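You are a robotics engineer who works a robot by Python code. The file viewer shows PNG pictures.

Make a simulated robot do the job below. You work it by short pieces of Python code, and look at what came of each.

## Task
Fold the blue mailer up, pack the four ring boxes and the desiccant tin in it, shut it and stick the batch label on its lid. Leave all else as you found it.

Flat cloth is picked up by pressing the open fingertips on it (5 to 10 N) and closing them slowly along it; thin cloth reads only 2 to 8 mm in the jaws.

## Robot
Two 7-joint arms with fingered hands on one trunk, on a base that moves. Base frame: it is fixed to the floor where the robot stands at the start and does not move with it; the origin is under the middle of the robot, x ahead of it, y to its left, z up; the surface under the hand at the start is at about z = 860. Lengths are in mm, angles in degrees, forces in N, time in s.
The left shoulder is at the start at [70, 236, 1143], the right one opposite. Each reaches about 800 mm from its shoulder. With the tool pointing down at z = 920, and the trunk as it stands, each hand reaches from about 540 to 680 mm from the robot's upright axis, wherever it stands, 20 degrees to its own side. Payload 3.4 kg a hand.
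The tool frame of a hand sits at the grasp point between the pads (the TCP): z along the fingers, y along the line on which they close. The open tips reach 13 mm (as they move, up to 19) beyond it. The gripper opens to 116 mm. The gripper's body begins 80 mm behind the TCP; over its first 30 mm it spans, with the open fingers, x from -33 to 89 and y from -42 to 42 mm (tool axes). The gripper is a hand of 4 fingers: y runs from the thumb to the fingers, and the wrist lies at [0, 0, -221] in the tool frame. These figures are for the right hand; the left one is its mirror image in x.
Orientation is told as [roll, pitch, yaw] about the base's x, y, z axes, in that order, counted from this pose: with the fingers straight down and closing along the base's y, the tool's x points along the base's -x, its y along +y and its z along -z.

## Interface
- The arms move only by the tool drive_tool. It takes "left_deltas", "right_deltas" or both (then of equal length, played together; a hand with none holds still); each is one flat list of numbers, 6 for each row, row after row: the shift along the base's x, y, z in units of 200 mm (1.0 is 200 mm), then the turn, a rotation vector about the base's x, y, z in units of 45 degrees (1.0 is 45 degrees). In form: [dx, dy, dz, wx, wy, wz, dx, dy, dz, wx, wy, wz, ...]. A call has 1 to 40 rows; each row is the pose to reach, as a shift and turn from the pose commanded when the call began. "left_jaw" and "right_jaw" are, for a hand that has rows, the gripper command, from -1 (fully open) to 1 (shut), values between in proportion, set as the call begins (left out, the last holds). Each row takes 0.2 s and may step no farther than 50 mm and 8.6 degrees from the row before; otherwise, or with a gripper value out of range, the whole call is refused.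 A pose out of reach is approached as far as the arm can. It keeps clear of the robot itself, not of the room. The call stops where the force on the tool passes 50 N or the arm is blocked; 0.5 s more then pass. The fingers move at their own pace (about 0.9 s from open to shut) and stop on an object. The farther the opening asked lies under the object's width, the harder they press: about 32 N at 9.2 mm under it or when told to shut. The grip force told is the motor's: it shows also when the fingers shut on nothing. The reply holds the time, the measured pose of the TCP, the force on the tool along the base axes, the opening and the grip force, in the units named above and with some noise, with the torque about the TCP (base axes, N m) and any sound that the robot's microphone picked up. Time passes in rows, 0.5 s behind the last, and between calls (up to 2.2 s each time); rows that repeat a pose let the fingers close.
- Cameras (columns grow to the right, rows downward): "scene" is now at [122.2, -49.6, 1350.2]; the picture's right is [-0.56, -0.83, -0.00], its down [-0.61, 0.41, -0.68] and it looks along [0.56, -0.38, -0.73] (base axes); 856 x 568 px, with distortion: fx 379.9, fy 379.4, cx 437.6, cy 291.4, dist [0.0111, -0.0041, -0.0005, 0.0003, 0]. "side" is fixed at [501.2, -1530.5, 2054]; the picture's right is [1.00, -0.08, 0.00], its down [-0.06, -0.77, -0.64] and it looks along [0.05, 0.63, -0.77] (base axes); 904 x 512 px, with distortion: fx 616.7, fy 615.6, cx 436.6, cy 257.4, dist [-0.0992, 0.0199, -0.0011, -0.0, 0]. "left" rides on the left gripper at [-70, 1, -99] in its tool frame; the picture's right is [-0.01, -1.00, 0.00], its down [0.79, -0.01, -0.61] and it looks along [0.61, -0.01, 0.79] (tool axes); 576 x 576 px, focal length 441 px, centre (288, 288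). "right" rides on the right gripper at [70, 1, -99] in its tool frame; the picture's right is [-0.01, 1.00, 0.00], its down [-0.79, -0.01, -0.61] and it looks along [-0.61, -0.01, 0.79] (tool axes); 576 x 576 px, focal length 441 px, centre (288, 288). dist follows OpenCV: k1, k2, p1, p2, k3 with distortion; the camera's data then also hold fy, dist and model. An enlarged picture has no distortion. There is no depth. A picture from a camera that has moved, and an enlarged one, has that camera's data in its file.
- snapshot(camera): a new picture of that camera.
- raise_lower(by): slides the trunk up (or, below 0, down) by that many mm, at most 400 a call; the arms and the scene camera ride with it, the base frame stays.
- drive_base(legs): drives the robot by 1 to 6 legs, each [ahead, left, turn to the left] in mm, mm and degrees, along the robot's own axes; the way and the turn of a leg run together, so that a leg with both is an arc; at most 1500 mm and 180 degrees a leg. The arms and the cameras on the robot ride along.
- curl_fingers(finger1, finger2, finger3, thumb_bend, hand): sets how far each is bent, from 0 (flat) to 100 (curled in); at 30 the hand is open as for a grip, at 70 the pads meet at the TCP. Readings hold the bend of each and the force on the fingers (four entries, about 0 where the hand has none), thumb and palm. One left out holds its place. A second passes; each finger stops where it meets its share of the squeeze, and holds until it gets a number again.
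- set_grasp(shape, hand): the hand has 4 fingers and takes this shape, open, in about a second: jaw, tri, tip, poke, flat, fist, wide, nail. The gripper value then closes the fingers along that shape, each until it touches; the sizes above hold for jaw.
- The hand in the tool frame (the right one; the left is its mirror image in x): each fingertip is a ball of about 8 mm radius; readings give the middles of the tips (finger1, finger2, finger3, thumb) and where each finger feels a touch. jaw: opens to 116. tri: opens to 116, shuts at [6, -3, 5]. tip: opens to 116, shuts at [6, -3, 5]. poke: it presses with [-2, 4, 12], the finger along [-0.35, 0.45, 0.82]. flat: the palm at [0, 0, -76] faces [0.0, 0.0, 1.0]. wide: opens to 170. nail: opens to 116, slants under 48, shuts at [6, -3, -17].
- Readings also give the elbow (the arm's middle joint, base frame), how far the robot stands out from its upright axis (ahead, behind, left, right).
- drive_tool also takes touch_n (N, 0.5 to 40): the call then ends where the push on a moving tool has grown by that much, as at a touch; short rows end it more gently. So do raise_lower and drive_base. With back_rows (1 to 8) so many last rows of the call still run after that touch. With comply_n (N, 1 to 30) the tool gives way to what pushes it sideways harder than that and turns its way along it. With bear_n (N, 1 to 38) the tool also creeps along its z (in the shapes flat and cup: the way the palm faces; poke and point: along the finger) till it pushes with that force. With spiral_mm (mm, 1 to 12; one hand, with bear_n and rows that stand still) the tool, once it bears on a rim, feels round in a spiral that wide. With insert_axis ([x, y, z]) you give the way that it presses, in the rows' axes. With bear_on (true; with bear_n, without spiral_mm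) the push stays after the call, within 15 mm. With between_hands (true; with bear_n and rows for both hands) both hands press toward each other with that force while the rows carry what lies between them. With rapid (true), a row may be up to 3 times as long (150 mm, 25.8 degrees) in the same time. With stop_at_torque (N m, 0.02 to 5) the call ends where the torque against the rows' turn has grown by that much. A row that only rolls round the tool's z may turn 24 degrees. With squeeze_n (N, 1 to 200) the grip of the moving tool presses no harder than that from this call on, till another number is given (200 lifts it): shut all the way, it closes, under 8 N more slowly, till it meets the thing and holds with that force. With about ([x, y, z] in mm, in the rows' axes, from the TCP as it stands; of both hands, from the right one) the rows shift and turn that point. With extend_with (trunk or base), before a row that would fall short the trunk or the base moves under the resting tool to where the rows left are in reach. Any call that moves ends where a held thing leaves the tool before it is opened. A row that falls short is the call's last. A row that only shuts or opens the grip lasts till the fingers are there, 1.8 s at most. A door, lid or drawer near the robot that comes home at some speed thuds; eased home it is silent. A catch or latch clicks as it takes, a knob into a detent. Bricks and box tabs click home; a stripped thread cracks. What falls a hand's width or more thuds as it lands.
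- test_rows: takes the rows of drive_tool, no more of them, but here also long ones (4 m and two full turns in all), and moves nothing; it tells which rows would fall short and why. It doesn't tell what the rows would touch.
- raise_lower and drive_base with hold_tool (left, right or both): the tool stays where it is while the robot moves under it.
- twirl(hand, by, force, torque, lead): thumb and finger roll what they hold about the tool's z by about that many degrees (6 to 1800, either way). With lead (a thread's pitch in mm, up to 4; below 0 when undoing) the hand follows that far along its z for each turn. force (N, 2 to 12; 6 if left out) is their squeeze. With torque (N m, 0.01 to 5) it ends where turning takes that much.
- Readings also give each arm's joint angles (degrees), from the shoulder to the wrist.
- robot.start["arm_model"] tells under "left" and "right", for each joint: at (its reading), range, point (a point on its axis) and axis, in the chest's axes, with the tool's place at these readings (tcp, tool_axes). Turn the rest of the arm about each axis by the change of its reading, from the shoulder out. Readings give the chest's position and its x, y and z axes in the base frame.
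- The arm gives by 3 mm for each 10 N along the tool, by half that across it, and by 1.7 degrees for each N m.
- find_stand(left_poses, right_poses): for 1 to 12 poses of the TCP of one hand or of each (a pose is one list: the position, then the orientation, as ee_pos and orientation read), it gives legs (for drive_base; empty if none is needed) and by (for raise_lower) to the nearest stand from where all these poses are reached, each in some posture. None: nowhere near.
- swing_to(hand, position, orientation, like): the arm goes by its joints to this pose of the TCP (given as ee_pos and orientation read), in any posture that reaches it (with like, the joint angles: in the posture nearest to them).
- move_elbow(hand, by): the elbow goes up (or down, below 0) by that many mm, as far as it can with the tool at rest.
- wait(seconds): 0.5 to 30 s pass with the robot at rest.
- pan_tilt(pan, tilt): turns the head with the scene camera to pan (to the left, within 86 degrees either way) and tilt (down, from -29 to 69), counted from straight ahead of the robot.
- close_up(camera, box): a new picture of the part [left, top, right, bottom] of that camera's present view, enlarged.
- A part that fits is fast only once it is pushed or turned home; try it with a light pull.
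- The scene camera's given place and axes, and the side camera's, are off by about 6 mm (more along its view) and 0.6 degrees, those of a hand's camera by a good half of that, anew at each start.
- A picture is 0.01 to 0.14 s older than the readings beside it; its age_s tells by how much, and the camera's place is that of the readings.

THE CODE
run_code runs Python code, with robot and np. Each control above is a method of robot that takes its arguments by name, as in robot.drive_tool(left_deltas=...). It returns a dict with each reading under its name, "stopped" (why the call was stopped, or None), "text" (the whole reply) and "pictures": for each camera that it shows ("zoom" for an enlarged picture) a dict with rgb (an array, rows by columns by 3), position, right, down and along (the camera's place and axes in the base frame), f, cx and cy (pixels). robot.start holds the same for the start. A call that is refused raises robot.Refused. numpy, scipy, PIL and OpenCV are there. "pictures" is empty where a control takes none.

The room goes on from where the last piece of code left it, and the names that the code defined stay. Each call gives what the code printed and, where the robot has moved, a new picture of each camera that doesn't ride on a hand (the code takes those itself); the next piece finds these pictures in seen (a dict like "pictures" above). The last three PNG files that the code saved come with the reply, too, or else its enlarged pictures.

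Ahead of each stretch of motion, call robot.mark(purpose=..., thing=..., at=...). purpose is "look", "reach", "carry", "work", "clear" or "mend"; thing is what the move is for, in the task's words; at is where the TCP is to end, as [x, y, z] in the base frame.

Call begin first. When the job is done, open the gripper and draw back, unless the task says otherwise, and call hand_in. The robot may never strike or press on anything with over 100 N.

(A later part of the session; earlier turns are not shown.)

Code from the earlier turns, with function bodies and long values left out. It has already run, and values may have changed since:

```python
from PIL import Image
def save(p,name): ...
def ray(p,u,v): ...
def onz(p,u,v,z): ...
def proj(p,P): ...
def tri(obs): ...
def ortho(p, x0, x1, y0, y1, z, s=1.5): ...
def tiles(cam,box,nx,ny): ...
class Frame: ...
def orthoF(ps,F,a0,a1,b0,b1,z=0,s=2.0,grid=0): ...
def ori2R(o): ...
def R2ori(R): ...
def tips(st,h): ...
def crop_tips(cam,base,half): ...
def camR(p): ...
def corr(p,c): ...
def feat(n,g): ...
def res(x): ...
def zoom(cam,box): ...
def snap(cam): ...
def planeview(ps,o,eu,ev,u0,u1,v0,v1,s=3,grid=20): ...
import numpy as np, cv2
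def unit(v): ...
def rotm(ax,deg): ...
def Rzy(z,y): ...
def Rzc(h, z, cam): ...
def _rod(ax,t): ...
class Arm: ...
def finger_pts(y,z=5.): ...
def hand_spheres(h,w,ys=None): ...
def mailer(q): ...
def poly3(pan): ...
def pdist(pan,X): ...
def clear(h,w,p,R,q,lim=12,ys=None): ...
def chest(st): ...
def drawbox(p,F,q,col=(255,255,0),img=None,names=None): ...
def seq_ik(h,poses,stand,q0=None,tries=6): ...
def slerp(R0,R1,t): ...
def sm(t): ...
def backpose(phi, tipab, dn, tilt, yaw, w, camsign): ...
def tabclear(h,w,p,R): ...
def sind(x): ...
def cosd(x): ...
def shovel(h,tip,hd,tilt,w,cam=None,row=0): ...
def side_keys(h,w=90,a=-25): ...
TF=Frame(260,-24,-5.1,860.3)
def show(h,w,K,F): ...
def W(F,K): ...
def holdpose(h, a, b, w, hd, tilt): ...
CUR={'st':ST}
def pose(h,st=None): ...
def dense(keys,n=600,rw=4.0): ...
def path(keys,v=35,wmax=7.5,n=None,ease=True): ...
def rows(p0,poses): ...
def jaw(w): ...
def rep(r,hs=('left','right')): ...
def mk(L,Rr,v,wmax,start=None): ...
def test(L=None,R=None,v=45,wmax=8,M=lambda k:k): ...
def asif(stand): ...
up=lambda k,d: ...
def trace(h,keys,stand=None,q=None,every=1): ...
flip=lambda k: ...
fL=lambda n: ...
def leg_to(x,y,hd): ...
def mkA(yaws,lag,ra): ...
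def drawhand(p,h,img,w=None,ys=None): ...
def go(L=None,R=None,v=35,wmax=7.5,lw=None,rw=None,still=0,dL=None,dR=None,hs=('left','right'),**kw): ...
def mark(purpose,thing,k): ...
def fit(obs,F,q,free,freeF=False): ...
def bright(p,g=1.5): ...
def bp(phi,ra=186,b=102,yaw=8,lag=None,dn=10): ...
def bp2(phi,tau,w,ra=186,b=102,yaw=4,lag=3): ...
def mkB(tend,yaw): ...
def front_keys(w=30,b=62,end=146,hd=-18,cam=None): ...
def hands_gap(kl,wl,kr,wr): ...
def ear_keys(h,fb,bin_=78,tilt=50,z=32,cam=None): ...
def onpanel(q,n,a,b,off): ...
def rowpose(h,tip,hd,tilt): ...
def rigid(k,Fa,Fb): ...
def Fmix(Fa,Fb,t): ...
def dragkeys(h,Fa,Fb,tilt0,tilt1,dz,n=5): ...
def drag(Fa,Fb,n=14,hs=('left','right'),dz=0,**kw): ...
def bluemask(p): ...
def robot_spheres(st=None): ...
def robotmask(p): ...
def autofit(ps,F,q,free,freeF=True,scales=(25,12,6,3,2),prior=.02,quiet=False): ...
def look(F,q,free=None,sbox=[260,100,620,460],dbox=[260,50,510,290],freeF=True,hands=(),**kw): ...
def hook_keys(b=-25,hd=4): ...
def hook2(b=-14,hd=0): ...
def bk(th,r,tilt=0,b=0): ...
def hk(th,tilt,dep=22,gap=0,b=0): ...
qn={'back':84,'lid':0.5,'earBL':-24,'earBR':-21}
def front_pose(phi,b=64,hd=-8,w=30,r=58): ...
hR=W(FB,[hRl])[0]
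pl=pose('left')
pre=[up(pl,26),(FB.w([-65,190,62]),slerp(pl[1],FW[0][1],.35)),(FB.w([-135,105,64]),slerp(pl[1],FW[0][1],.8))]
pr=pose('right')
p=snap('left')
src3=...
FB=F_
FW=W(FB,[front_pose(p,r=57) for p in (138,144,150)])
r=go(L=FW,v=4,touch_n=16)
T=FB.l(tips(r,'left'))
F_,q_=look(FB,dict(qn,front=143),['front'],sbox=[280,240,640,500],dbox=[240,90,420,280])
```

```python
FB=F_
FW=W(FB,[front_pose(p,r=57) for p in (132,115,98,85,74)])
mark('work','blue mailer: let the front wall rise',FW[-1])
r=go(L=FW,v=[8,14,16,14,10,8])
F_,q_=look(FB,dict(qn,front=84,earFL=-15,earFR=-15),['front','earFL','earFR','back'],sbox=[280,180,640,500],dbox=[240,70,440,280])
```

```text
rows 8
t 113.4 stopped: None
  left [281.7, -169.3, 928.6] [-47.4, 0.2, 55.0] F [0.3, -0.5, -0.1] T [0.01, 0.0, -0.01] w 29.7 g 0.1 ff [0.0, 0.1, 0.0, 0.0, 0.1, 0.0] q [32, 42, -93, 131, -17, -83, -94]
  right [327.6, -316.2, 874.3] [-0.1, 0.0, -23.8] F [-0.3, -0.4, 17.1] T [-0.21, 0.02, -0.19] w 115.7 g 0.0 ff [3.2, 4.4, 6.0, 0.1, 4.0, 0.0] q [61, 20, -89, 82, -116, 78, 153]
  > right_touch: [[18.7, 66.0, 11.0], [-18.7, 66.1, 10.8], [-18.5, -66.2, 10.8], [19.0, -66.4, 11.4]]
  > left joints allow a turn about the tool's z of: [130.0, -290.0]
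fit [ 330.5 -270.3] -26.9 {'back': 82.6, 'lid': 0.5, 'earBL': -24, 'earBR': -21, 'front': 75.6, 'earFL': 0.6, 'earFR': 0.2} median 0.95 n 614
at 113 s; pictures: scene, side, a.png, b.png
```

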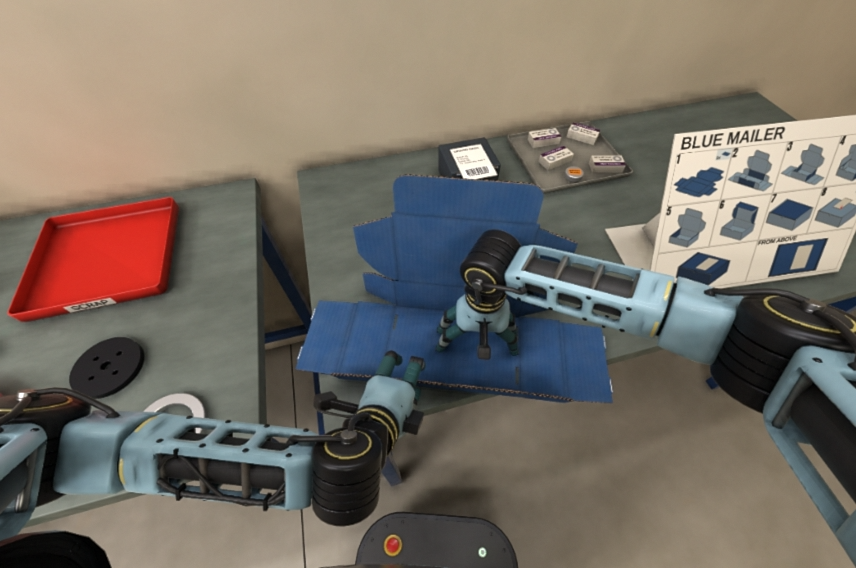

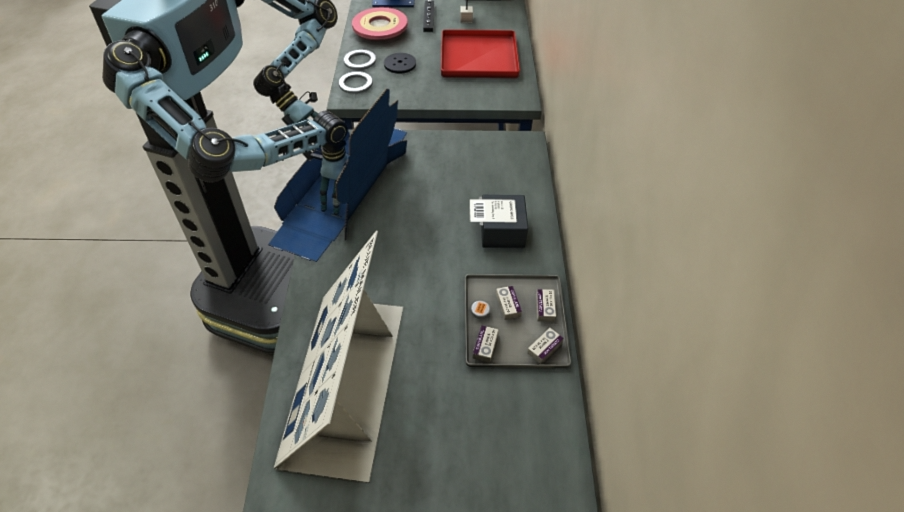

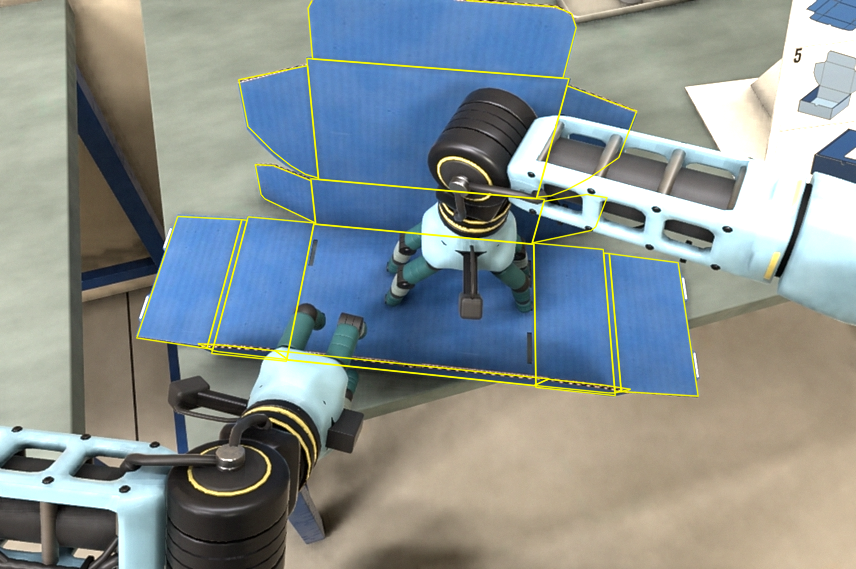

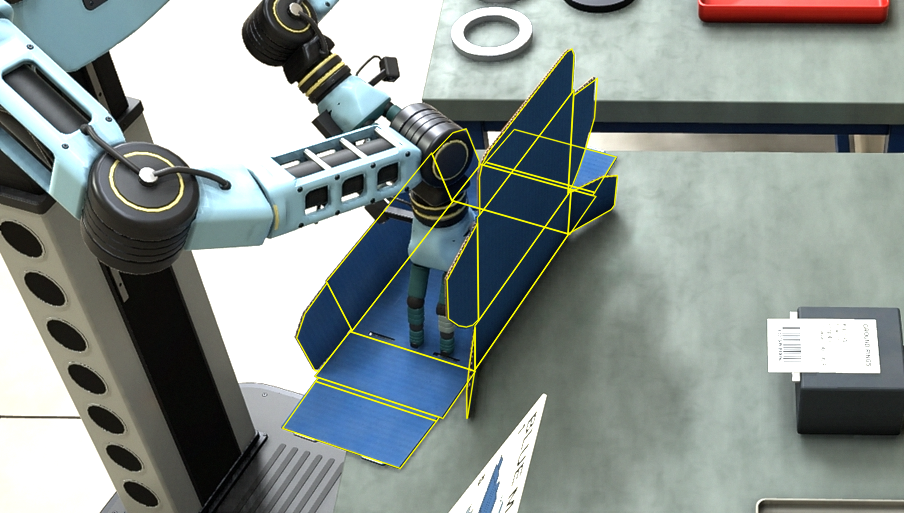

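```python
FB=F_; qn=dict(q_,earFL=0,earFR=0); print(TF.l(FB.o),FB.l(tips(CUR['st'],'right')))
def loc(k,F=None): F=F or FB; return F.l(k[0]),F.R.T@k[1]
Rl=Rzc('left',(0,0,-1),(-1,0,0))
pl=pose('left'); pll=loc(pl)
Ls=[(pll[0]+[-14,0,18],pll[1]),(np.array([-104,74,112.]),slerp(pll[1],Rl,.55)),(np.array([-97,70,102.]),Rl),(np.array([-96,68,70.]),Rl),(np.array([-84,68,45.]),Rl),(np.array([-71,68,24.]),Rl),(np.array([-70,68,12.5]),Rl)]
rl=loc(pose('right'))
for p,R in path([pll]+Ls,14): print(p,clear('left',116,p,R,dict(qn,front=75 if p[2]>62 else 89),6),hands_gap((p,R),116,rl,116))
test(L=W(FB,Ls)); trace('left',W(FB,Ls),every=3)
```

```text
[  92.1 -239.     0. ] [[  -3.8   22.2    9.6]
 [  33.5   24.8    9.2]
 [  39.6 -107.1    9.4]
 [   2.6 -109.2    9.1]]
[-92.7  68.   72.1] {} (51, 'f3 tip', 'palm')
[-101.1   68.    81.7] {} (56, 'f3 tip', 'palm')
[-103.5   68.5   92.9] {} (60, 'f3 tip', 'palm')
[-103.7   69.5   98.1] {} (64, 'f3 tip', 'palm')
[-103.8   70.5  101.8] {} (70, 'f3 tip', 'palm')
[-103.9   71.3  104.7] {} (77, 'f3 tip', 'palm')
[-103.9   72.2  107.2] {} (84, 'f3 tip', 'palm')
[-104.    72.9  109.2] {} (87, 'f2 dist', 'cam')
[-104.    73.5  110.8] {} (79, 'f2 dist', 'cam')
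[-104.    73.9  111.8] {} (72, 'f2 dist', 'cam')
[-103.9   74.   111.9] {} (64, 'f2 dist', 'cam')
[-103.3   73.7  111.5] {} (56, 'f2 dist', 'cam')
[-102.5   73.3  110.8] {} (49, 'f2 dist', 'cam')
[-101.5   72.8  109.9] {} (41, 'f2 dist', 'cam')
[-100.3   72.2  108.6] {} (35, 'f2 dist', 'cam')
[-99.   71.5 106.9] {} (30, 'f2 dist', 'cam')
[-97.4  70.4 103.8] {} (26, 'f2 dist', 'cam')
[-96.6  68.9  91. ] {} (27, 'f2 dist', 'cam')
[-96.3  68.2  77.5] {} (28, 'f2 prox', 'cam')
[-94.7  68.   64.2] {} (31, 'f2 prox', 'cam')
[-88.4  68.   52.2] {'front': (-0.2, 'f2 dist'), 'earFL': (-0.2, 'f3 dist')} (35, 'f2 prox', 'cam')
[-81.2  68.   40.8] {} (40, 'f2 dist', 'f1 prox')
[-73.2  68.   29.9] {'front': (1.5, 'f1 prox'), 'earFL': (1.5, 'f4 prox')} (32, 'f2 prox', 'f1 prox')
[-70.2  68.   17.7] {'base': (1.7, 'f2 tip'), 'front': (-1.5, 'f1 prox'), 'earFL': (-1.3, 'f4 prox'), 'outL': (1.7, 'f3 tip')} (28, 'f2 prox', 'f1 prox')
[-70.   68.   12.5] {'base': (-3.5, 'f2 tip'), 'front': (-1.7, 'f1 prox'), 'earFL': (-1.5, 'f4 prox'), 'outL': (-3.5, 'f3 tip')} (27, 'f2 prox', 'f1 prox')
every row is in reach
left fingertips at the last pose, as now bent (base frame): [[272.0, -191.0, 869.0], [305.0, -208.0, 868.0], [326.0, -167.0, 868.0], [292.0, -150.0, 868.0]]
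0 [  18   41  -81  135  -22  -83 -104] err 0 marg 9 elbow [ 229.6  221.1 1090.8]
3 [  -5  -17  -24  115  -20 -114  -78] err 39 marg 1 elbow [  60.8   21.9 1043.7]
6 [ 56  29 -91 102  57 -80 -16] err 0 marg 27 elbow [ 332.   117.4 1161.8]
at 113 s; pictures: scene, side
```

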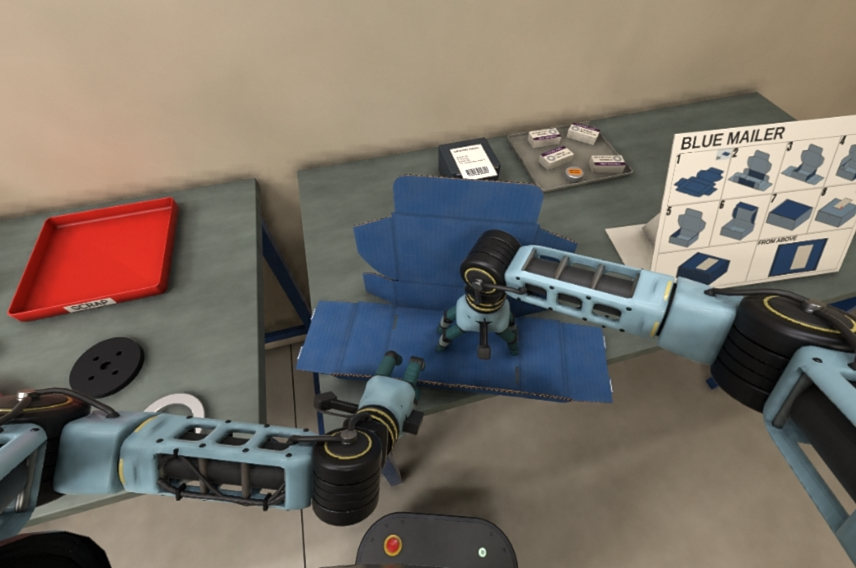

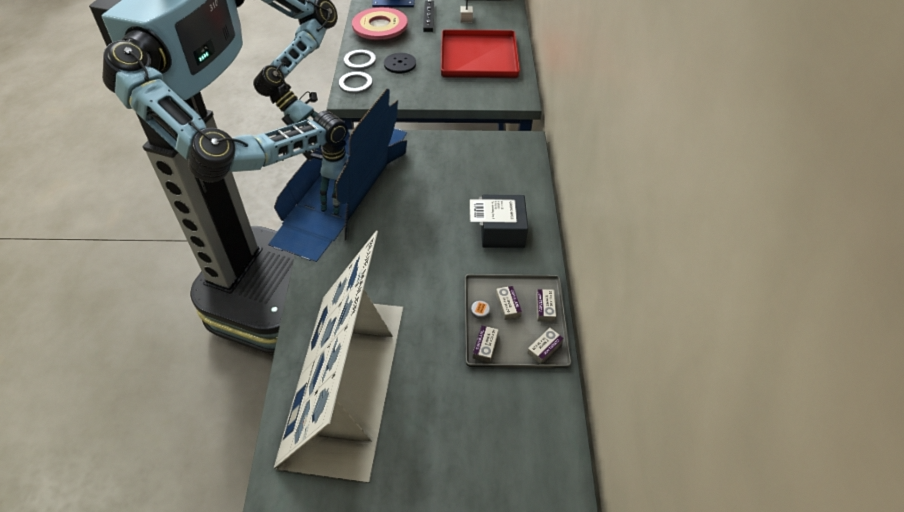

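```python
mark('reach','blue mailer: hold the front wall and base',W(FB,[Ls[-1]])[0])
r=go(L=W(FB,[Ls[0],(np.array([-102,72,108.]),Ls[1][1]),(np.array([-97,68,96.]),Rl)]),v=22,lw=116,hs=('left',))
F_,q_=look(FB,qn,['front','back'],sbox=[280,180,640,500],dbox=[240,70,440,280])
p=snap('left'); Image.fromarray(drawbox(p,F_,q_)).save('c.png'); print(FB.l(tips(r,'left')))
```

```text
rows 17
t 117.4 stopped: None
  left [274.7, -167.2, 955.3] [-0.3, 0.0, 152.9] F [-0.3, -0.4, 0.4] T [0.03, -0.01, 0.0] w 115.8 g 0.1 ff [0.0, 0.1, 0.0, 0.0, 0.0, 0.0] q [33, 25, -59, 118, 44, -110, -23]
  > right_touch: [[18.9, 66.6, 11.2], [-19.5, 65.8, 11.3], [-19.2, -66.0, 10.8], [19.2, -66.3, 11.4]]
  > left joints allow a turn about the tool's z of: [160.0, -200.0]
fit [ 328.2 -269.5] -26.2 {'back': 82.2, 'lid': 0.5, 'earBL': -24, 'earBR': -21, 'front': 77.1, 'earFL': 0, 'earFR': 0} median 1.29 n 517
[[-115.8    1.    90.9]
 [ -78.2    1.2   90.4]
 [ -76.9  132.3   90.7]
 [-115.1  133.    90.7]]
at 117 s; pictures: scene, side, a.png, b.png, c.png
```

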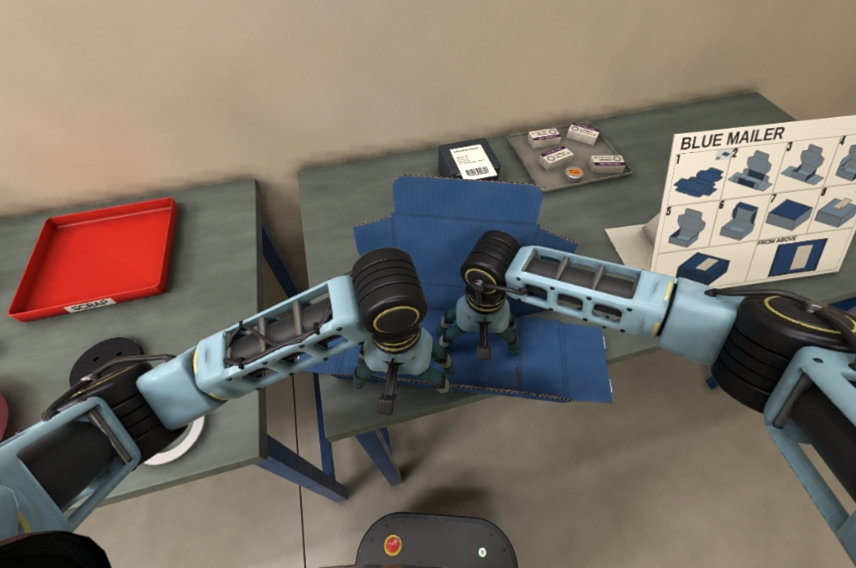

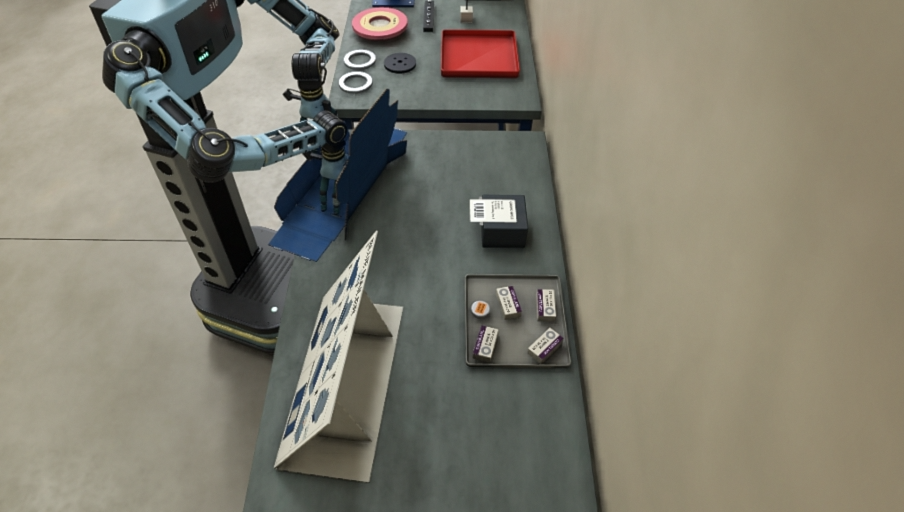

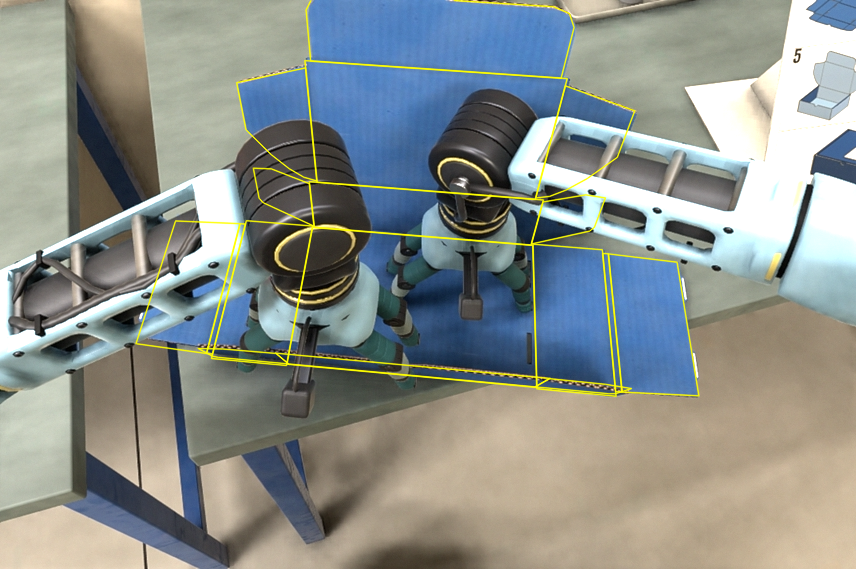

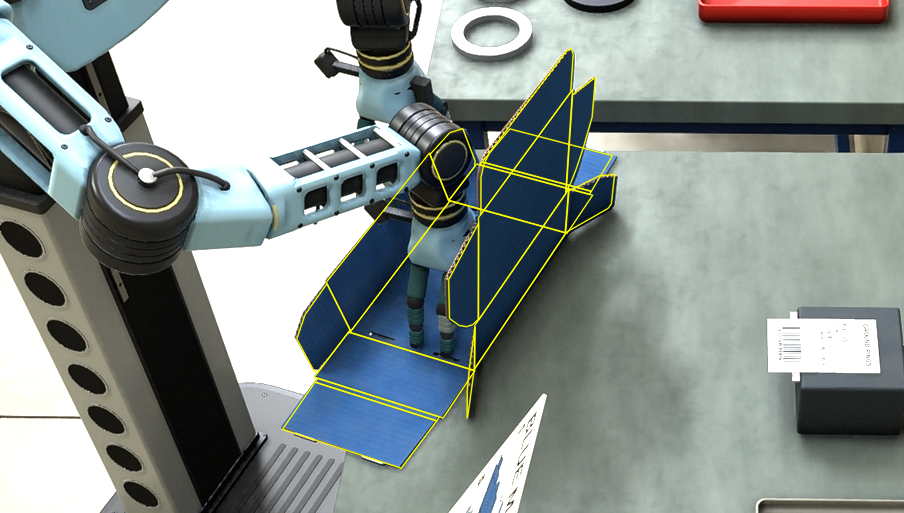

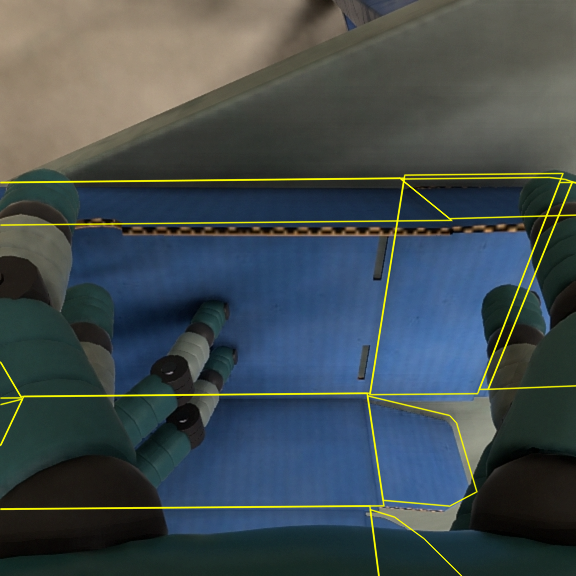

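```python
K=W(FB,[(np.array(p,float),Rl) for p in ((-95,68,72),(-88,68,54),(-77,68,34),(-72.5,68,20),(-72.5,68,10.5))])
r=go(L=K,v=[10,14,14,12,8,4],still=1)
qn['front']=89
F_,q_=look(FB,qn,['front','back'],sbox=[280,180,640,500],dbox=[240,70,440,280])
p=snap('left'); Image.fromarray(drawbox(p,FB,qn)).save('c.png'); print(FB.l(tips(r,'left')))
```

```text
rows 11
t 120.3 stopped: None
  left [297.3, -177.1, 873.5] [0.2, 0.3, 153.3] F [-1.0, -0.4, 3.2] T [0.03, -0.11, -0.04] w 115.7 g 0.0 ff [0.3, 1.6, 2.7, 0.0, 0.0, 0.0] q [34, 26, -67, 104, 41, -94, -27]
  right [327.4, -316.4, 874.3] [0.2, 0.0, -23.8] F [0.7, 0.4, 17.1] T [-0.1, -0.01, -0.06] w 115.7 g 0.1 ff [2.5, 5.7, 4.5, 0.0, 5.2, 0.0] q [61, 20, -89, 82, -116, 78, 153]
  > left_touch: [[-8.8, 40.2, -59.4], [18.4, 66.6, 11.2], [19.6, -65.7, 10.7], -]
  > right_touch: [[19.7, 66.2, 10.9], [-19.5, 66.3, 10.9], [-19.3, -65.6, 9.7], [18.9, -65.9, 10.7]]
  > left joints allow a turn about the tool's z of: [160.0, -210.0]
fit [ 328.6 -270.1] -26.3 {'back': 82.2, 'lid': 0.5, 'earBL': -24, 'earBR': -21, 'front': 87.9, 'earFL': 0, 'earFR': 0} median 1.18 n 521
[[-90.    0.7   8.7]
 [-52.    2.    9.5]
 [-52.9 134.5   9.6]
 [-90.9 134.2   8.3]]
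at 120 s; pictures: scene, side, a.png, b.png, c.png
```

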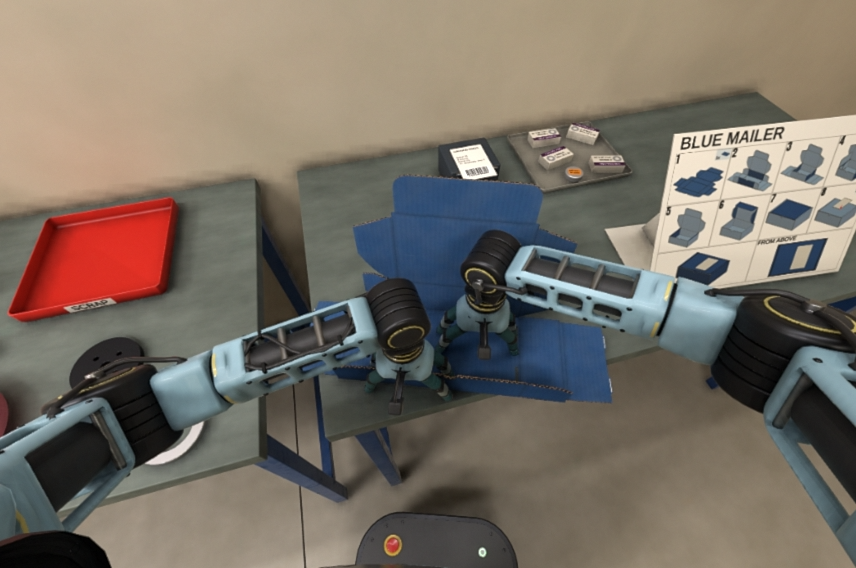

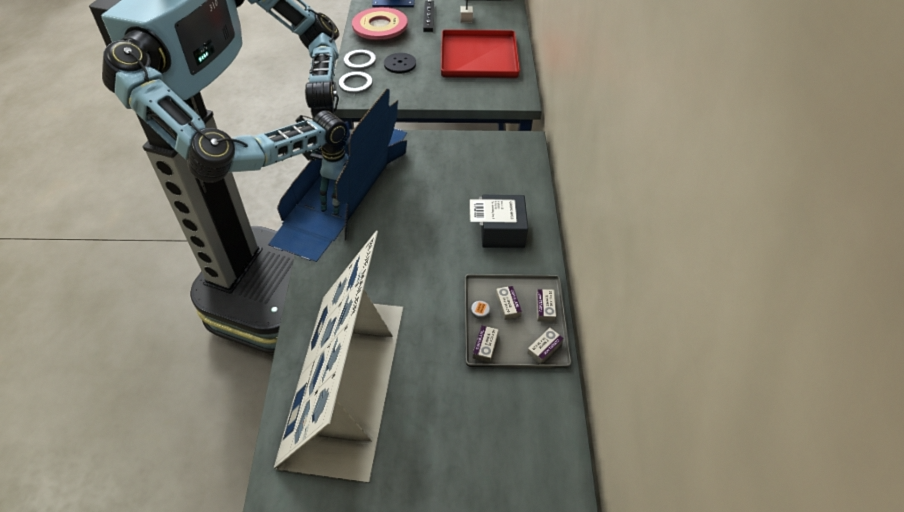

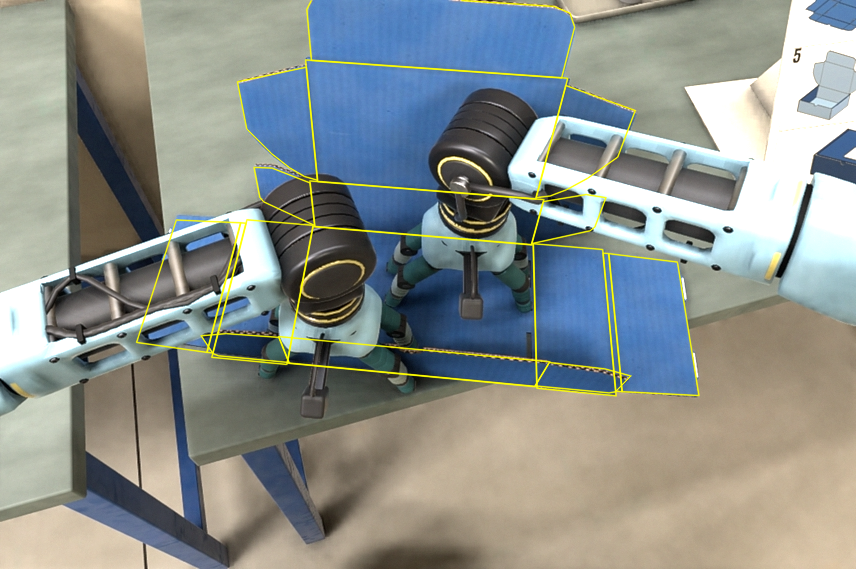

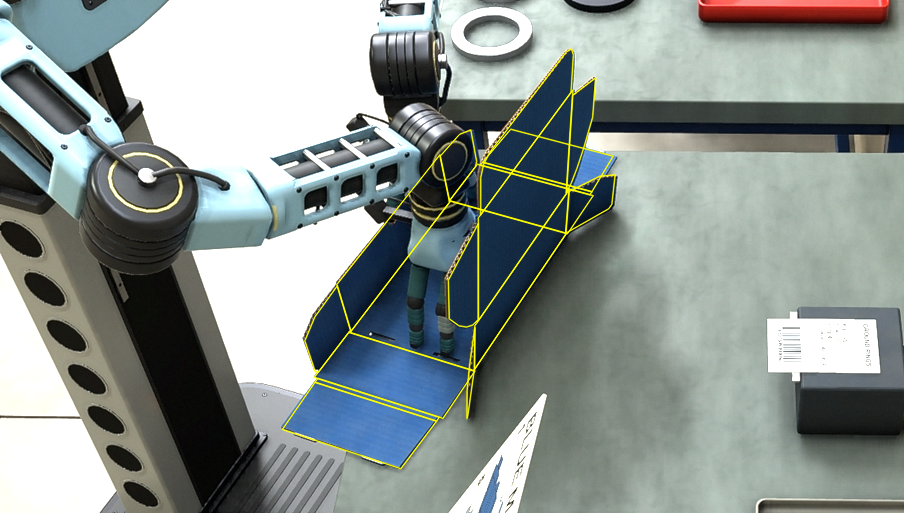

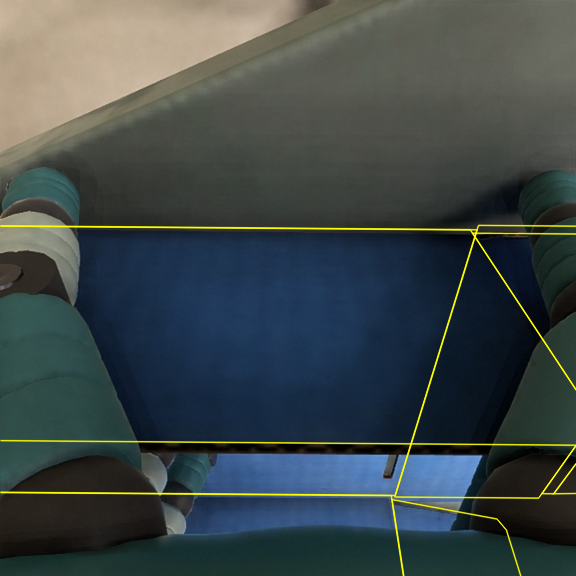

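```python
def sim_hinge(h,w,PP,q,name,start,panels=None,verbose=True,step=1.0):
    S,N=hand_spheres(h,w); ang=start; out=[]
    for p,R in PP:
        X=S[:,:3]@R.T+p
        while ang<200:
            m=mailer(dict(q,**{name:ang}))
            if min((pdist(m[n],X)-S[:,3]).min() for n in (panels or [name]))>-0.3: break
            ang+=step
        c=clear(h,w,p,R,dict(q,**{name:ang}),8); out.append(ang)
        if verbose: print(p,ang,c)
    return out
def ear_path(h,fb,start=122,bin_=90,tilt=45,z=21,ac=28):
    s=1 if h=='left' else -1; f=1 if fb=='B' else -1
    return [shovel(h,(f*a,s*(b+11),z),-s*90,tilt,0) for a,b in ((start,178),(start-16,171),(82,171),(57,166),(37,149),(ac+1,128),(ac,106),(ac,bin_))]
EB=ear_path('right','B',start=142,bin_=88); EF=ear_path('right','F',start=120,bin_=88,ac=29)
sim_hinge('right',0,path(EB,8),dict(qn,back=87),'earBR',-21)
sim_hinge('right',0,path(EF,8),dict(qn,back=84,earBR=70),'earFR',0)
```

```text
[ 139.4 -186.1   30.9] -21 {'earBR': (4.9, 'f1 dist')}
[ 133.1 -182.4   30.9] -20.0 {'earBR': (0.6, 'f4 tip')}
[ 125.6 -180.6   30.9] -14.0 {'earBR': (0.1, 'f4 tip')}
[ 117.8 -180.6   30.9] -7.0 {'earBR': (0.4, 'f1 dist')}
[ 110.  -180.6   30.9] 1.0 {'earBR': (0.6, 'f1 dist')}
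[ 102.2 -180.6   30.9] 8.0 {'earBR': (-0.3, 'f1 dist')}
[  94.4 -180.6   30.9] 16.0 {'earBR': (-0.0, 'f1 dist')}
[  86.6 -180.6   30.9] 24.0 {'earBR': (0.6, 'f1 dist')}
[  78.8 -180.5   30.9] 30.0 {'earBR': (-0.2, 'f1 dist')}
[  71.  -179.4   30.9] 37.0 {'earBR': (-0.1, 'f1 tip')}
[  63.4 -177.6   30.9] 44.0 {'earBR': (0.2, 'f1 tip')}
[  56.  -175.2   30.9] 50.0 {'earBR': (-0.1, 'f1 tip')}
[  49.3 -171.4   30.9] 57.0 {'earBR': (0.7, 'f1 tip')}
[  43.3 -166.3   30.9] 63.0 {'earBR': (0.3, 'f1 tip')}
[  38.2 -160.4   30.9] 69.0 {'earBR': (-0.1, 'f1 tip')}
[  34.2 -153.7   30.9] 76.0 {'earBR': (0.7, 'f1 tip')}
[  31.1 -146.6   30.9] 82.0 {'earBR': (0.3, 'f1 tip')}
[  29.2 -139.1   30.9] 88.0 {'earBR': (-0.1, 'f1 tip')}
[  28.5 -131.3   30.9] 100.0 {'earBR': (0.1, 'f2 tip')}
[  28.1 -123.5   30.9] 113.0 {'earBR': (-0.2, 'f2 tip')}
[  28.  -115.7   30.9] 125.0 {'earBR': (-0.2, 'f2 tip')}
[  28.  -107.9   30.9] 135.0 {'earBR': (-0.1, 'f2 tip')}
[  28.  -100.6   30.9] 142.0 {'earBR': (-0.2, 'f2 tip')}
[ 28.  -97.6  30.9] 145.0 {'earBR': (0.2, 'f2 tip'), 'wingR': (7.2, 'block')}
[-117.5 -185.9   30.9] 0 {}
[-111.1 -182.3   30.9] 0 {'earFR': (2.9, 'f2 dist')}
[-103.5 -180.6   30.9] 5.0 {'earFR': (0.2, 'f2 dist')}
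[ -95.6 -180.6   30.9] 13.0 {'earFR': (0.3, 'f2 dist')}
[ -87.8 -180.6   30.9] 21.0 {'earFR': (0.5, 'f2 tip')}
[ -79.9 -180.5   30.9] 28.0 {'earFR': (-0.0, 'f2 tip')}
[ -72.1 -179.6   30.9] 35.0 {'earFR': (-0.3, 'f2 tip')}
[ -64.4 -177.9   30.9] 42.0 {'earFR': (-0.2, 'f2 tip')}
[ -56.9 -175.6   30.9] 49.0 {'earFR': (0.4, 'f2 tip')}
[ -50.  -172.    30.9] 55.0 {'earFR': (-0.1, 'f2 tip')}
[ -43.9 -167.    30.9] 62.0 {'earFR': (0.5, 'f2 tip')}
[ -38.7 -161.2   30.9] 68.0 {'earFR': (-0.1, 'f2 tip')}
[ -34.8 -154.3   30.9] 75.0 {'earFR': (0.5, 'f2 tip')}
[ -32.  -147.    30.9] 81.0 {'earFR': (-0.2, 'f2 tip')}
[ -30.2 -139.4   30.9] 88.0 {'earFR': (0.3, 'f2 tip')}
[ -29.6 -131.5   30.9] 100.0 {'earFR': (-0.0, 'f1 tip')}
[ -29.2 -123.7   30.9] 115.0 {'earFR': (0.2, 'f1 tip')}
[ -29.  -115.8   30.9] 127.0 {'earFR': (-0.2, 'f1 tip')}
[ -29.  -108.    30.9] 137.0 {'earFR': (-0.3, 'f1 tip')}
[ -29.  -100.6   30.9] 145.0 {'earFR': (0.3, 'f1 tip')}
[-29.  -97.6  30.9] 147.0 {'earFR': (-0.0, 'f1 tip')}
at 120 s; pictures: none, as the robot has not moved
```

```python
print(qn, FB.o, FB.th); print(CUR['st']['text'])
_=look(FB,qn,None)
```

```text
{'back': 82.6309429030132, 'lid': 0.5, 'earBL': -24, 'earBR': -21, 'front': 89, 'earFL': 0, 'earFR': 0} [ 330.5 -270.3  860.3] -26.86618073164167
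clock: 120.3
left_ee_pos: [297.3, -177.1, 873.5]
left_orientation: [0.2, 0.3, 153.3]
left_contact_force: [-1.0, -0.4, 3.2]
left_torque: [0.03, -0.11, -0.04]
left_width: 115.7
left_grasp_force: 0.0
left_shape: jaw
left_bend: [29.0, 30.0, 30.0, 30.0]
left_finger forces: [0.3, 1.6, 2.7, 0.0, 0.0, 0.0]
left_fingertips: [[-18.5, 67.3, 4.6], [19.5, 66.1, 4.0], [19.0, -66.4, 3.5], [-19.0, -66.2, 4.6]]
left_touch: [[-8.8, 40.2, -59.4], [18.4, 66.6, 11.2], [19.6, -65.7, 10.7], -]
left_joint angles: [33.9, 25.9, -66.6, 104.0, 40.9, -93.8, -26.8]
left_elbow: [278.8, 128.3, 1094.0]
right_ee_pos: [327.4, -316.4, 874.3]
right_orientation: [0.2, 0.0, -23.8]
right_contact_force: [0.7, 0.4, 17.1]
right_torque: [-0.1, -0.01, -0.06]
right_width: 115.7
right_grasp_force: 0.1
right_shape: jaw
right_bend: [30.0, 30.0, 30.0, 30.0]
right_finger forces: [2.5, 5.7, 4.5, 0.0, 5.2, 0.0]
right_fingertips: [[18.9, 66.8, 5.1], [-18.9, 66.2, 4.7], [-18.0, -65.9, 4.7], [18.5, -66.1, 5.2]]
right_touch: [[19.7, 66.2, 10.9], [-19.5, 66.3, 10.9], [-19.3, -65.6, 9.7], [18.9, -65.9, 10.7]]
right_joint angles: [60.6, 20.5, -88.7, 82.1, -116.3, 77.5, 153.2]
right_elbow: [81.4, -485.8, 1174.8]
left joints allow a turn about the tool's z of: [160.0, -210.0]
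trunk travel left (down, up): [-809.0, 131.0]
robot x, y, heading: [-66.4, -80.6, -24.4]
stands out: [501.0, 263.0, 399.0, 368.0]
chest position: [-64.0, -81.2, 1302.9]
chest axes: [[0.9093, -0.4161, -0.0002], [0.4161, 0.9093, -0.0001], [0.0002, 0.0, 1.0]]
head pan, tilt: [3.0, 56.0]
at 120 s; pictures: a.png, b.png
```

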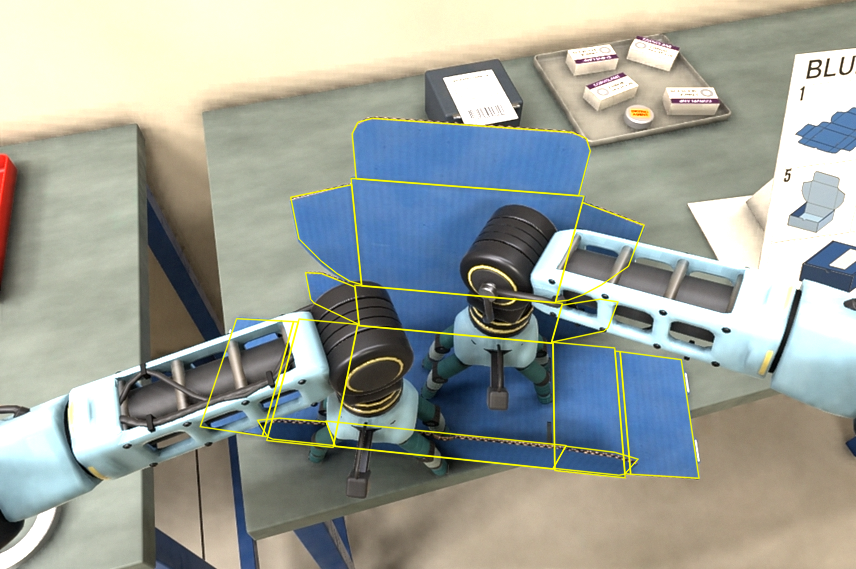

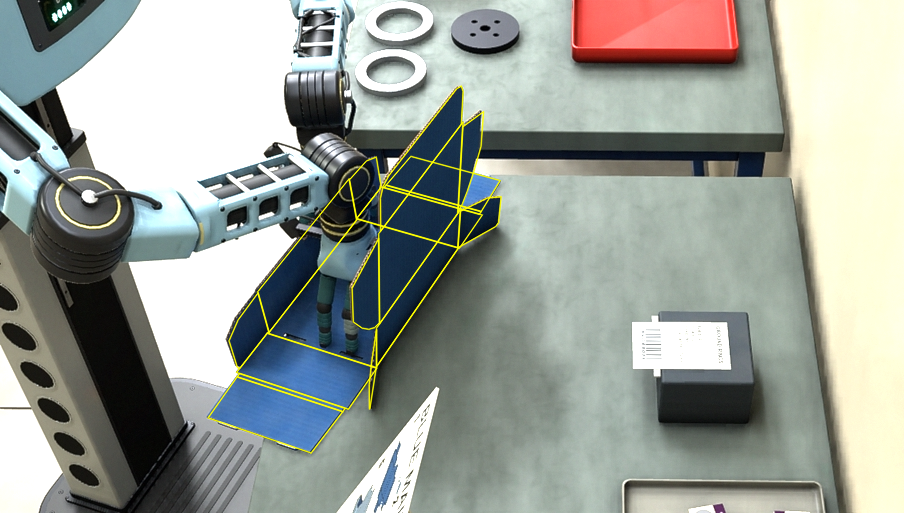

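```python
k0=loc(pose('right')); print(k0)
EB=ear_path('right','B',start=140,bin_=98)
for k in EB: print(k[0])
Rs=EB[0][1]; print(Rs)
Rv=k0[1]
A1=[(np.array([14,-62,30.]),Rv),(np.array([5,-150,45.]),slerp(Rv,Rs,.15))]
A2=[(np.array([15,-225,50.]),slerp(Rv,Rs,.6)),(np.array([80,-240,45.]),Rs),(np.array([130,-222,32.]),Rs),EB[0]]
for w,K,s in ((116,A1,k0),(0,A2,A1[-1])):
    for p,R in path([s]+K,25): print(w,np.round(p),clear('right',w,p,R,qn,15),tabclear('right',w,*W(FB,[(p,R)])[0]))
trace('right',W(FB,A1+A2+EB))
_=test(R=W(FB,A1+A2+EB))
card=np.array([(298,-665,860),(442,-693,1125),(480,-700,860)])
print(FB.l(card))
```

```text
(array([ 18. , -42.6,  14. ]), array([[-1. , -0.1, -0. ],
       [-0.1,  1. ,  0. ],
       [ 0. ,  0. , -1. ]]))
[ 140.  -187.6   30.9]
[ 124.  -180.6   30.9]
[  82.  -180.6   30.9]
[  57.  -175.6   30.9]
[  37.  -158.6   30.9]
[  29.  -137.6   30.9]
[  28.  -115.6   30.9]
[  28.  -107.6   30.9]
[[-1.   0.   0. ]
 [ 0.   0.7  0.7]
 [ 0.   0.7 -0.7]]
116 [ 17. -48.  20.] {'base': (3.3, 'f3 tip'), 'outR': (4.3, 'f4 tip')} {'table': (6.3, 'f3 tip')}
116 [ 14. -63.  30.] {'base': (14.7, 'f1 tip'), 'outR': (14.2, 'f4 tip')} {'table': (17.2, 'f4 tip')}
116 [ 11. -83.  36.] {} {}
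116 [   9. -103.   41.] {} {}
116 [   7. -123.   44.] {} {}
116 [   5. -142.   45.] {} {}
116 [   5. -150.   45.] {} {}
0 [   5. -159.   46.] {} {}
0 [   6. -181.   48.] {} {}
0 [   9. -204.   49.] {} {}
0 [  14. -223.   50.] {} {}
0 [  26. -231.   49.] {} {}
0 [  47. -237.   48.] {} {}
0 [  70. -240.   46.] {} {}
0 [  94. -239.   42.] {} {}
0 [ 115. -232.   36.] {} {'table': (18.8, 'f3 tip')}
0 [ 133. -218.   32.] {'earBR': (12.9, 'f1 tip')} {'table': (14.5, 'f3 tip')}
0 [ 139. -197.   31.] {'earBR': (-0.1, 'f1 dist')} {'table': (13.8, 'f3 tip')}
0 [ 140. -188.   31.] {'earBR': (1.1, 'f1 dist')} {'table': (13.7, 'f3 tip')}
0 [  50   23  -73   87 -126   87  148] err 0 marg 20 elbow [  51.9 -484.2 1141.8]
1 [  44   44  -66  101 -118   81  140] err 0 marg 24 elbow [ -25.5 -543.3 1158.5]
2 [ 38  60 -59  95 -89  64 113] err 0 marg 33 elbow [ -95.6 -572.6 1190.6]
3 [ 43  48 -58  61 -66  70  84] err 0 marg 45 elbow [ -42.6 -554.4 1168.4]
4 [ 55  32 -65  33 -63  74  74] err 0 marg 31 elbow [  38.4 -519.4 1171.6]
5 [ 57  27 -68  30 -62  72  76] err 0 marg 28 elbow [  56.4 -506.3 1172.7]
6 [ 57  28 -70  30 -60  72  76] err 0 marg 28 elbow [  56.6 -506.8 1173.7]
7 [ 54  34 -71  44 -60  67  81] err 0 marg 30 elbow [  29.2 -525.1 1170.9]
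8 [ 49  45 -72  64 -61  60  87] err 0 marg 44 elbow [ -20.7 -550.3 1172.5]
9 [ 46  50 -72  73 -62  56  90] err 0 marg 55 elbow [ -43.6 -558.4 1175. ]
10 [ 45  52 -72  80 -64  53  94] err 0 marg 59 elbow [ -55.6 -561.2 1175.5]
11 [ 44  51 -73  83 -67  50  98] err 0 marg 61 elbow [ -54.2 -559.5 1172.8]
12 [ 45  49 -74  84 -69  49 102] err 0 marg 60 elbow [ -45.7 -555.4 1168.8]
13 [ 45  48 -74  84 -70  48 103] err 0 marg 60 elbow [ -42.1 -553.6 1167.2]
every row is in reach
right fingertips at the last pose, as now bent (base frame): [[310.0, -327.0, 927.0], [344.0, -344.0, 927.0], [302.0, -428.0, 833.0], [268.0, -411.0, 834.0]]
[[ 149.4 -366.8   -0.3]
 [ 290.5 -326.7  264.7]
 [ 327.5 -315.8   -0.3]]
at 120 s; pictures: scene, side
```

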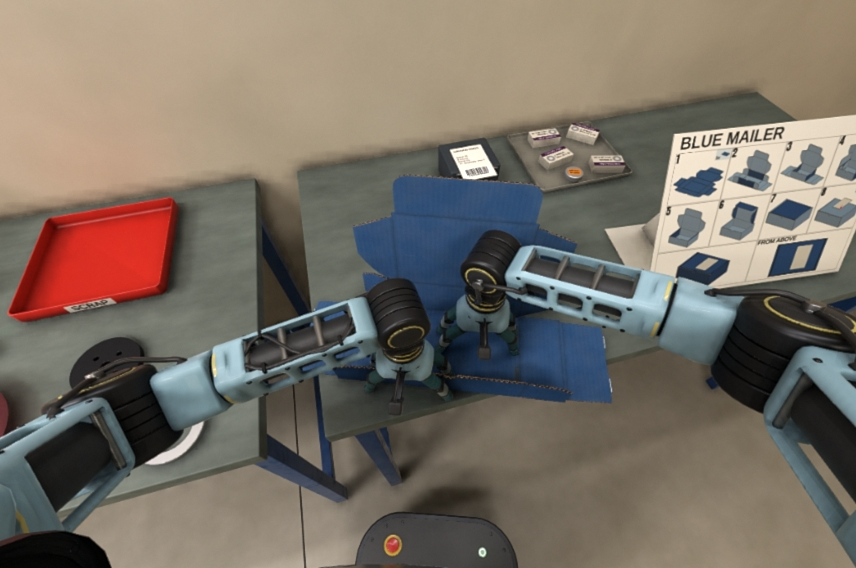

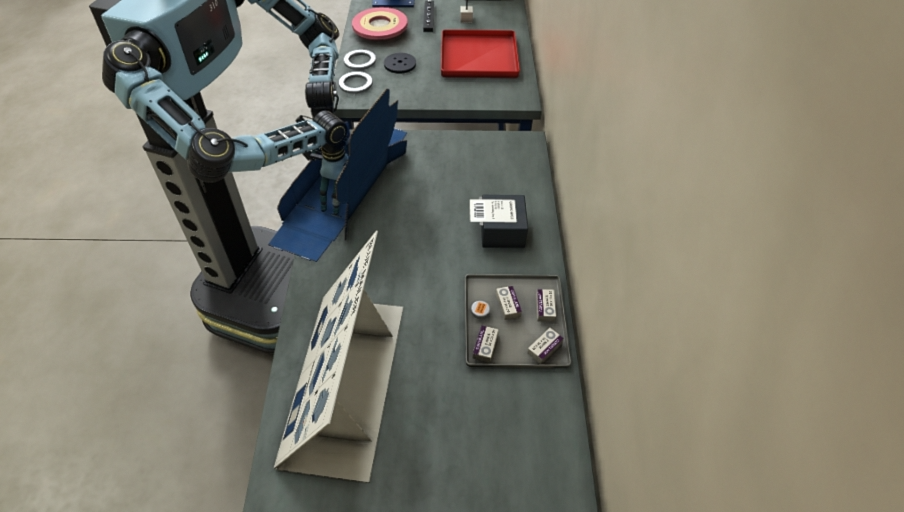

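```python
EB=ear_path('right','B',start=144,bin_=98)
A2=[(np.array([15,-220,50.]),slerp(Rv,Rs,.6)),(np.array([80,-232,44.]),Rs),(np.array([134,-222,33.]),Rs),(np.array([146,-200,31.]),Rs),EB[0]]
print([clear('right',0,p,R,qn,8) for p,R in path([A1[-1]]+A2,10)][-8:])
mark('reach','back right ear of the blue mailer',W(FB,[EB[0]])[0])
r=go(R=W(FB,A1),v=35,dL=[0,0,-2.5])
r=go(R=W(FB,A2),v=35,rw=0)
_=look(FB,qn,None,sbox=[380,120,720,460],hands=('right',))
```

```text
[{}, {}, {}, {}, {}, {'earBR': (7.5, 'f1 dist')}, {'earBR': (5.3, 'f1 dist')}, {'earBR': (5.0, 'f1 dist')}]
rows 5
t 121.9 stopped: None
  left [296.6, -178.9, 871.6] [0.2, 0.4, 153.4] F [-2.8, 2.1, 10.1] T [-0.08, -0.2, -0.01] w 115.4 g 0.1 ff [0.6, 5.1, 5.1, 0.0, 0.2, 0.0] q [34, 26, -67, 104, 41, -94, -27]
  right [264.3, -405.1, 899.6] [7.0, 0.2, -24.1] F [-0.3, 0.5, 0.5] T [0.02, -0.01, 0.01] w 115.6 g 0.1 ff [0.1, 0.1, 0.0, 0.1, 0.0, 0.0] q [60, 47, -86, 101, -110, 71, 145]
  > left_touch: [[-9.8, 41.5, -59.4], [19.6, 66.4, 10.2], [19.1, -66.6, 9.9], -]
  > left joints allow a turn about the tool's z of: [160.0, -210.0]
  > right joints allow a turn about the tool's z of: [30.0, -320.0]
rows 10
t 125.5 stopped: None
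  left [296.8, -178.9, 871.9] [0.2, 0.5, 153.4] F [-2.0, 1.0, 11.3] T [-0.04, -0.29, -0.01] w 115.7 g 0.0 ff [0.8, 5.3, 6.2, 0.1, 0.0, 0.1] q [34, 26, -67, 104, 41, -94, -27]
  right [375.1, -506.6, 889.2] [45.0, 0.0, -26.8] F [0.5, 1.1, -0.4] T [-0.04, 0.01, -0.01] w 7.5 g 0.0 ff [0.0, 0.0, 0.1, 0.0, 0.0, 0.0] q [58, 26, -69, 27, -61, 73, 74]
  > left_touch: [[-8.8, 42.2, -57.5], [19.3, 66.2, 11.5], [19.3, -65.6, 9.8], -]
  > right joints allow a turn about the tool's z of: [100.0, -240.0]
at 126 s; pictures: scene, side, a.png, b.png
```

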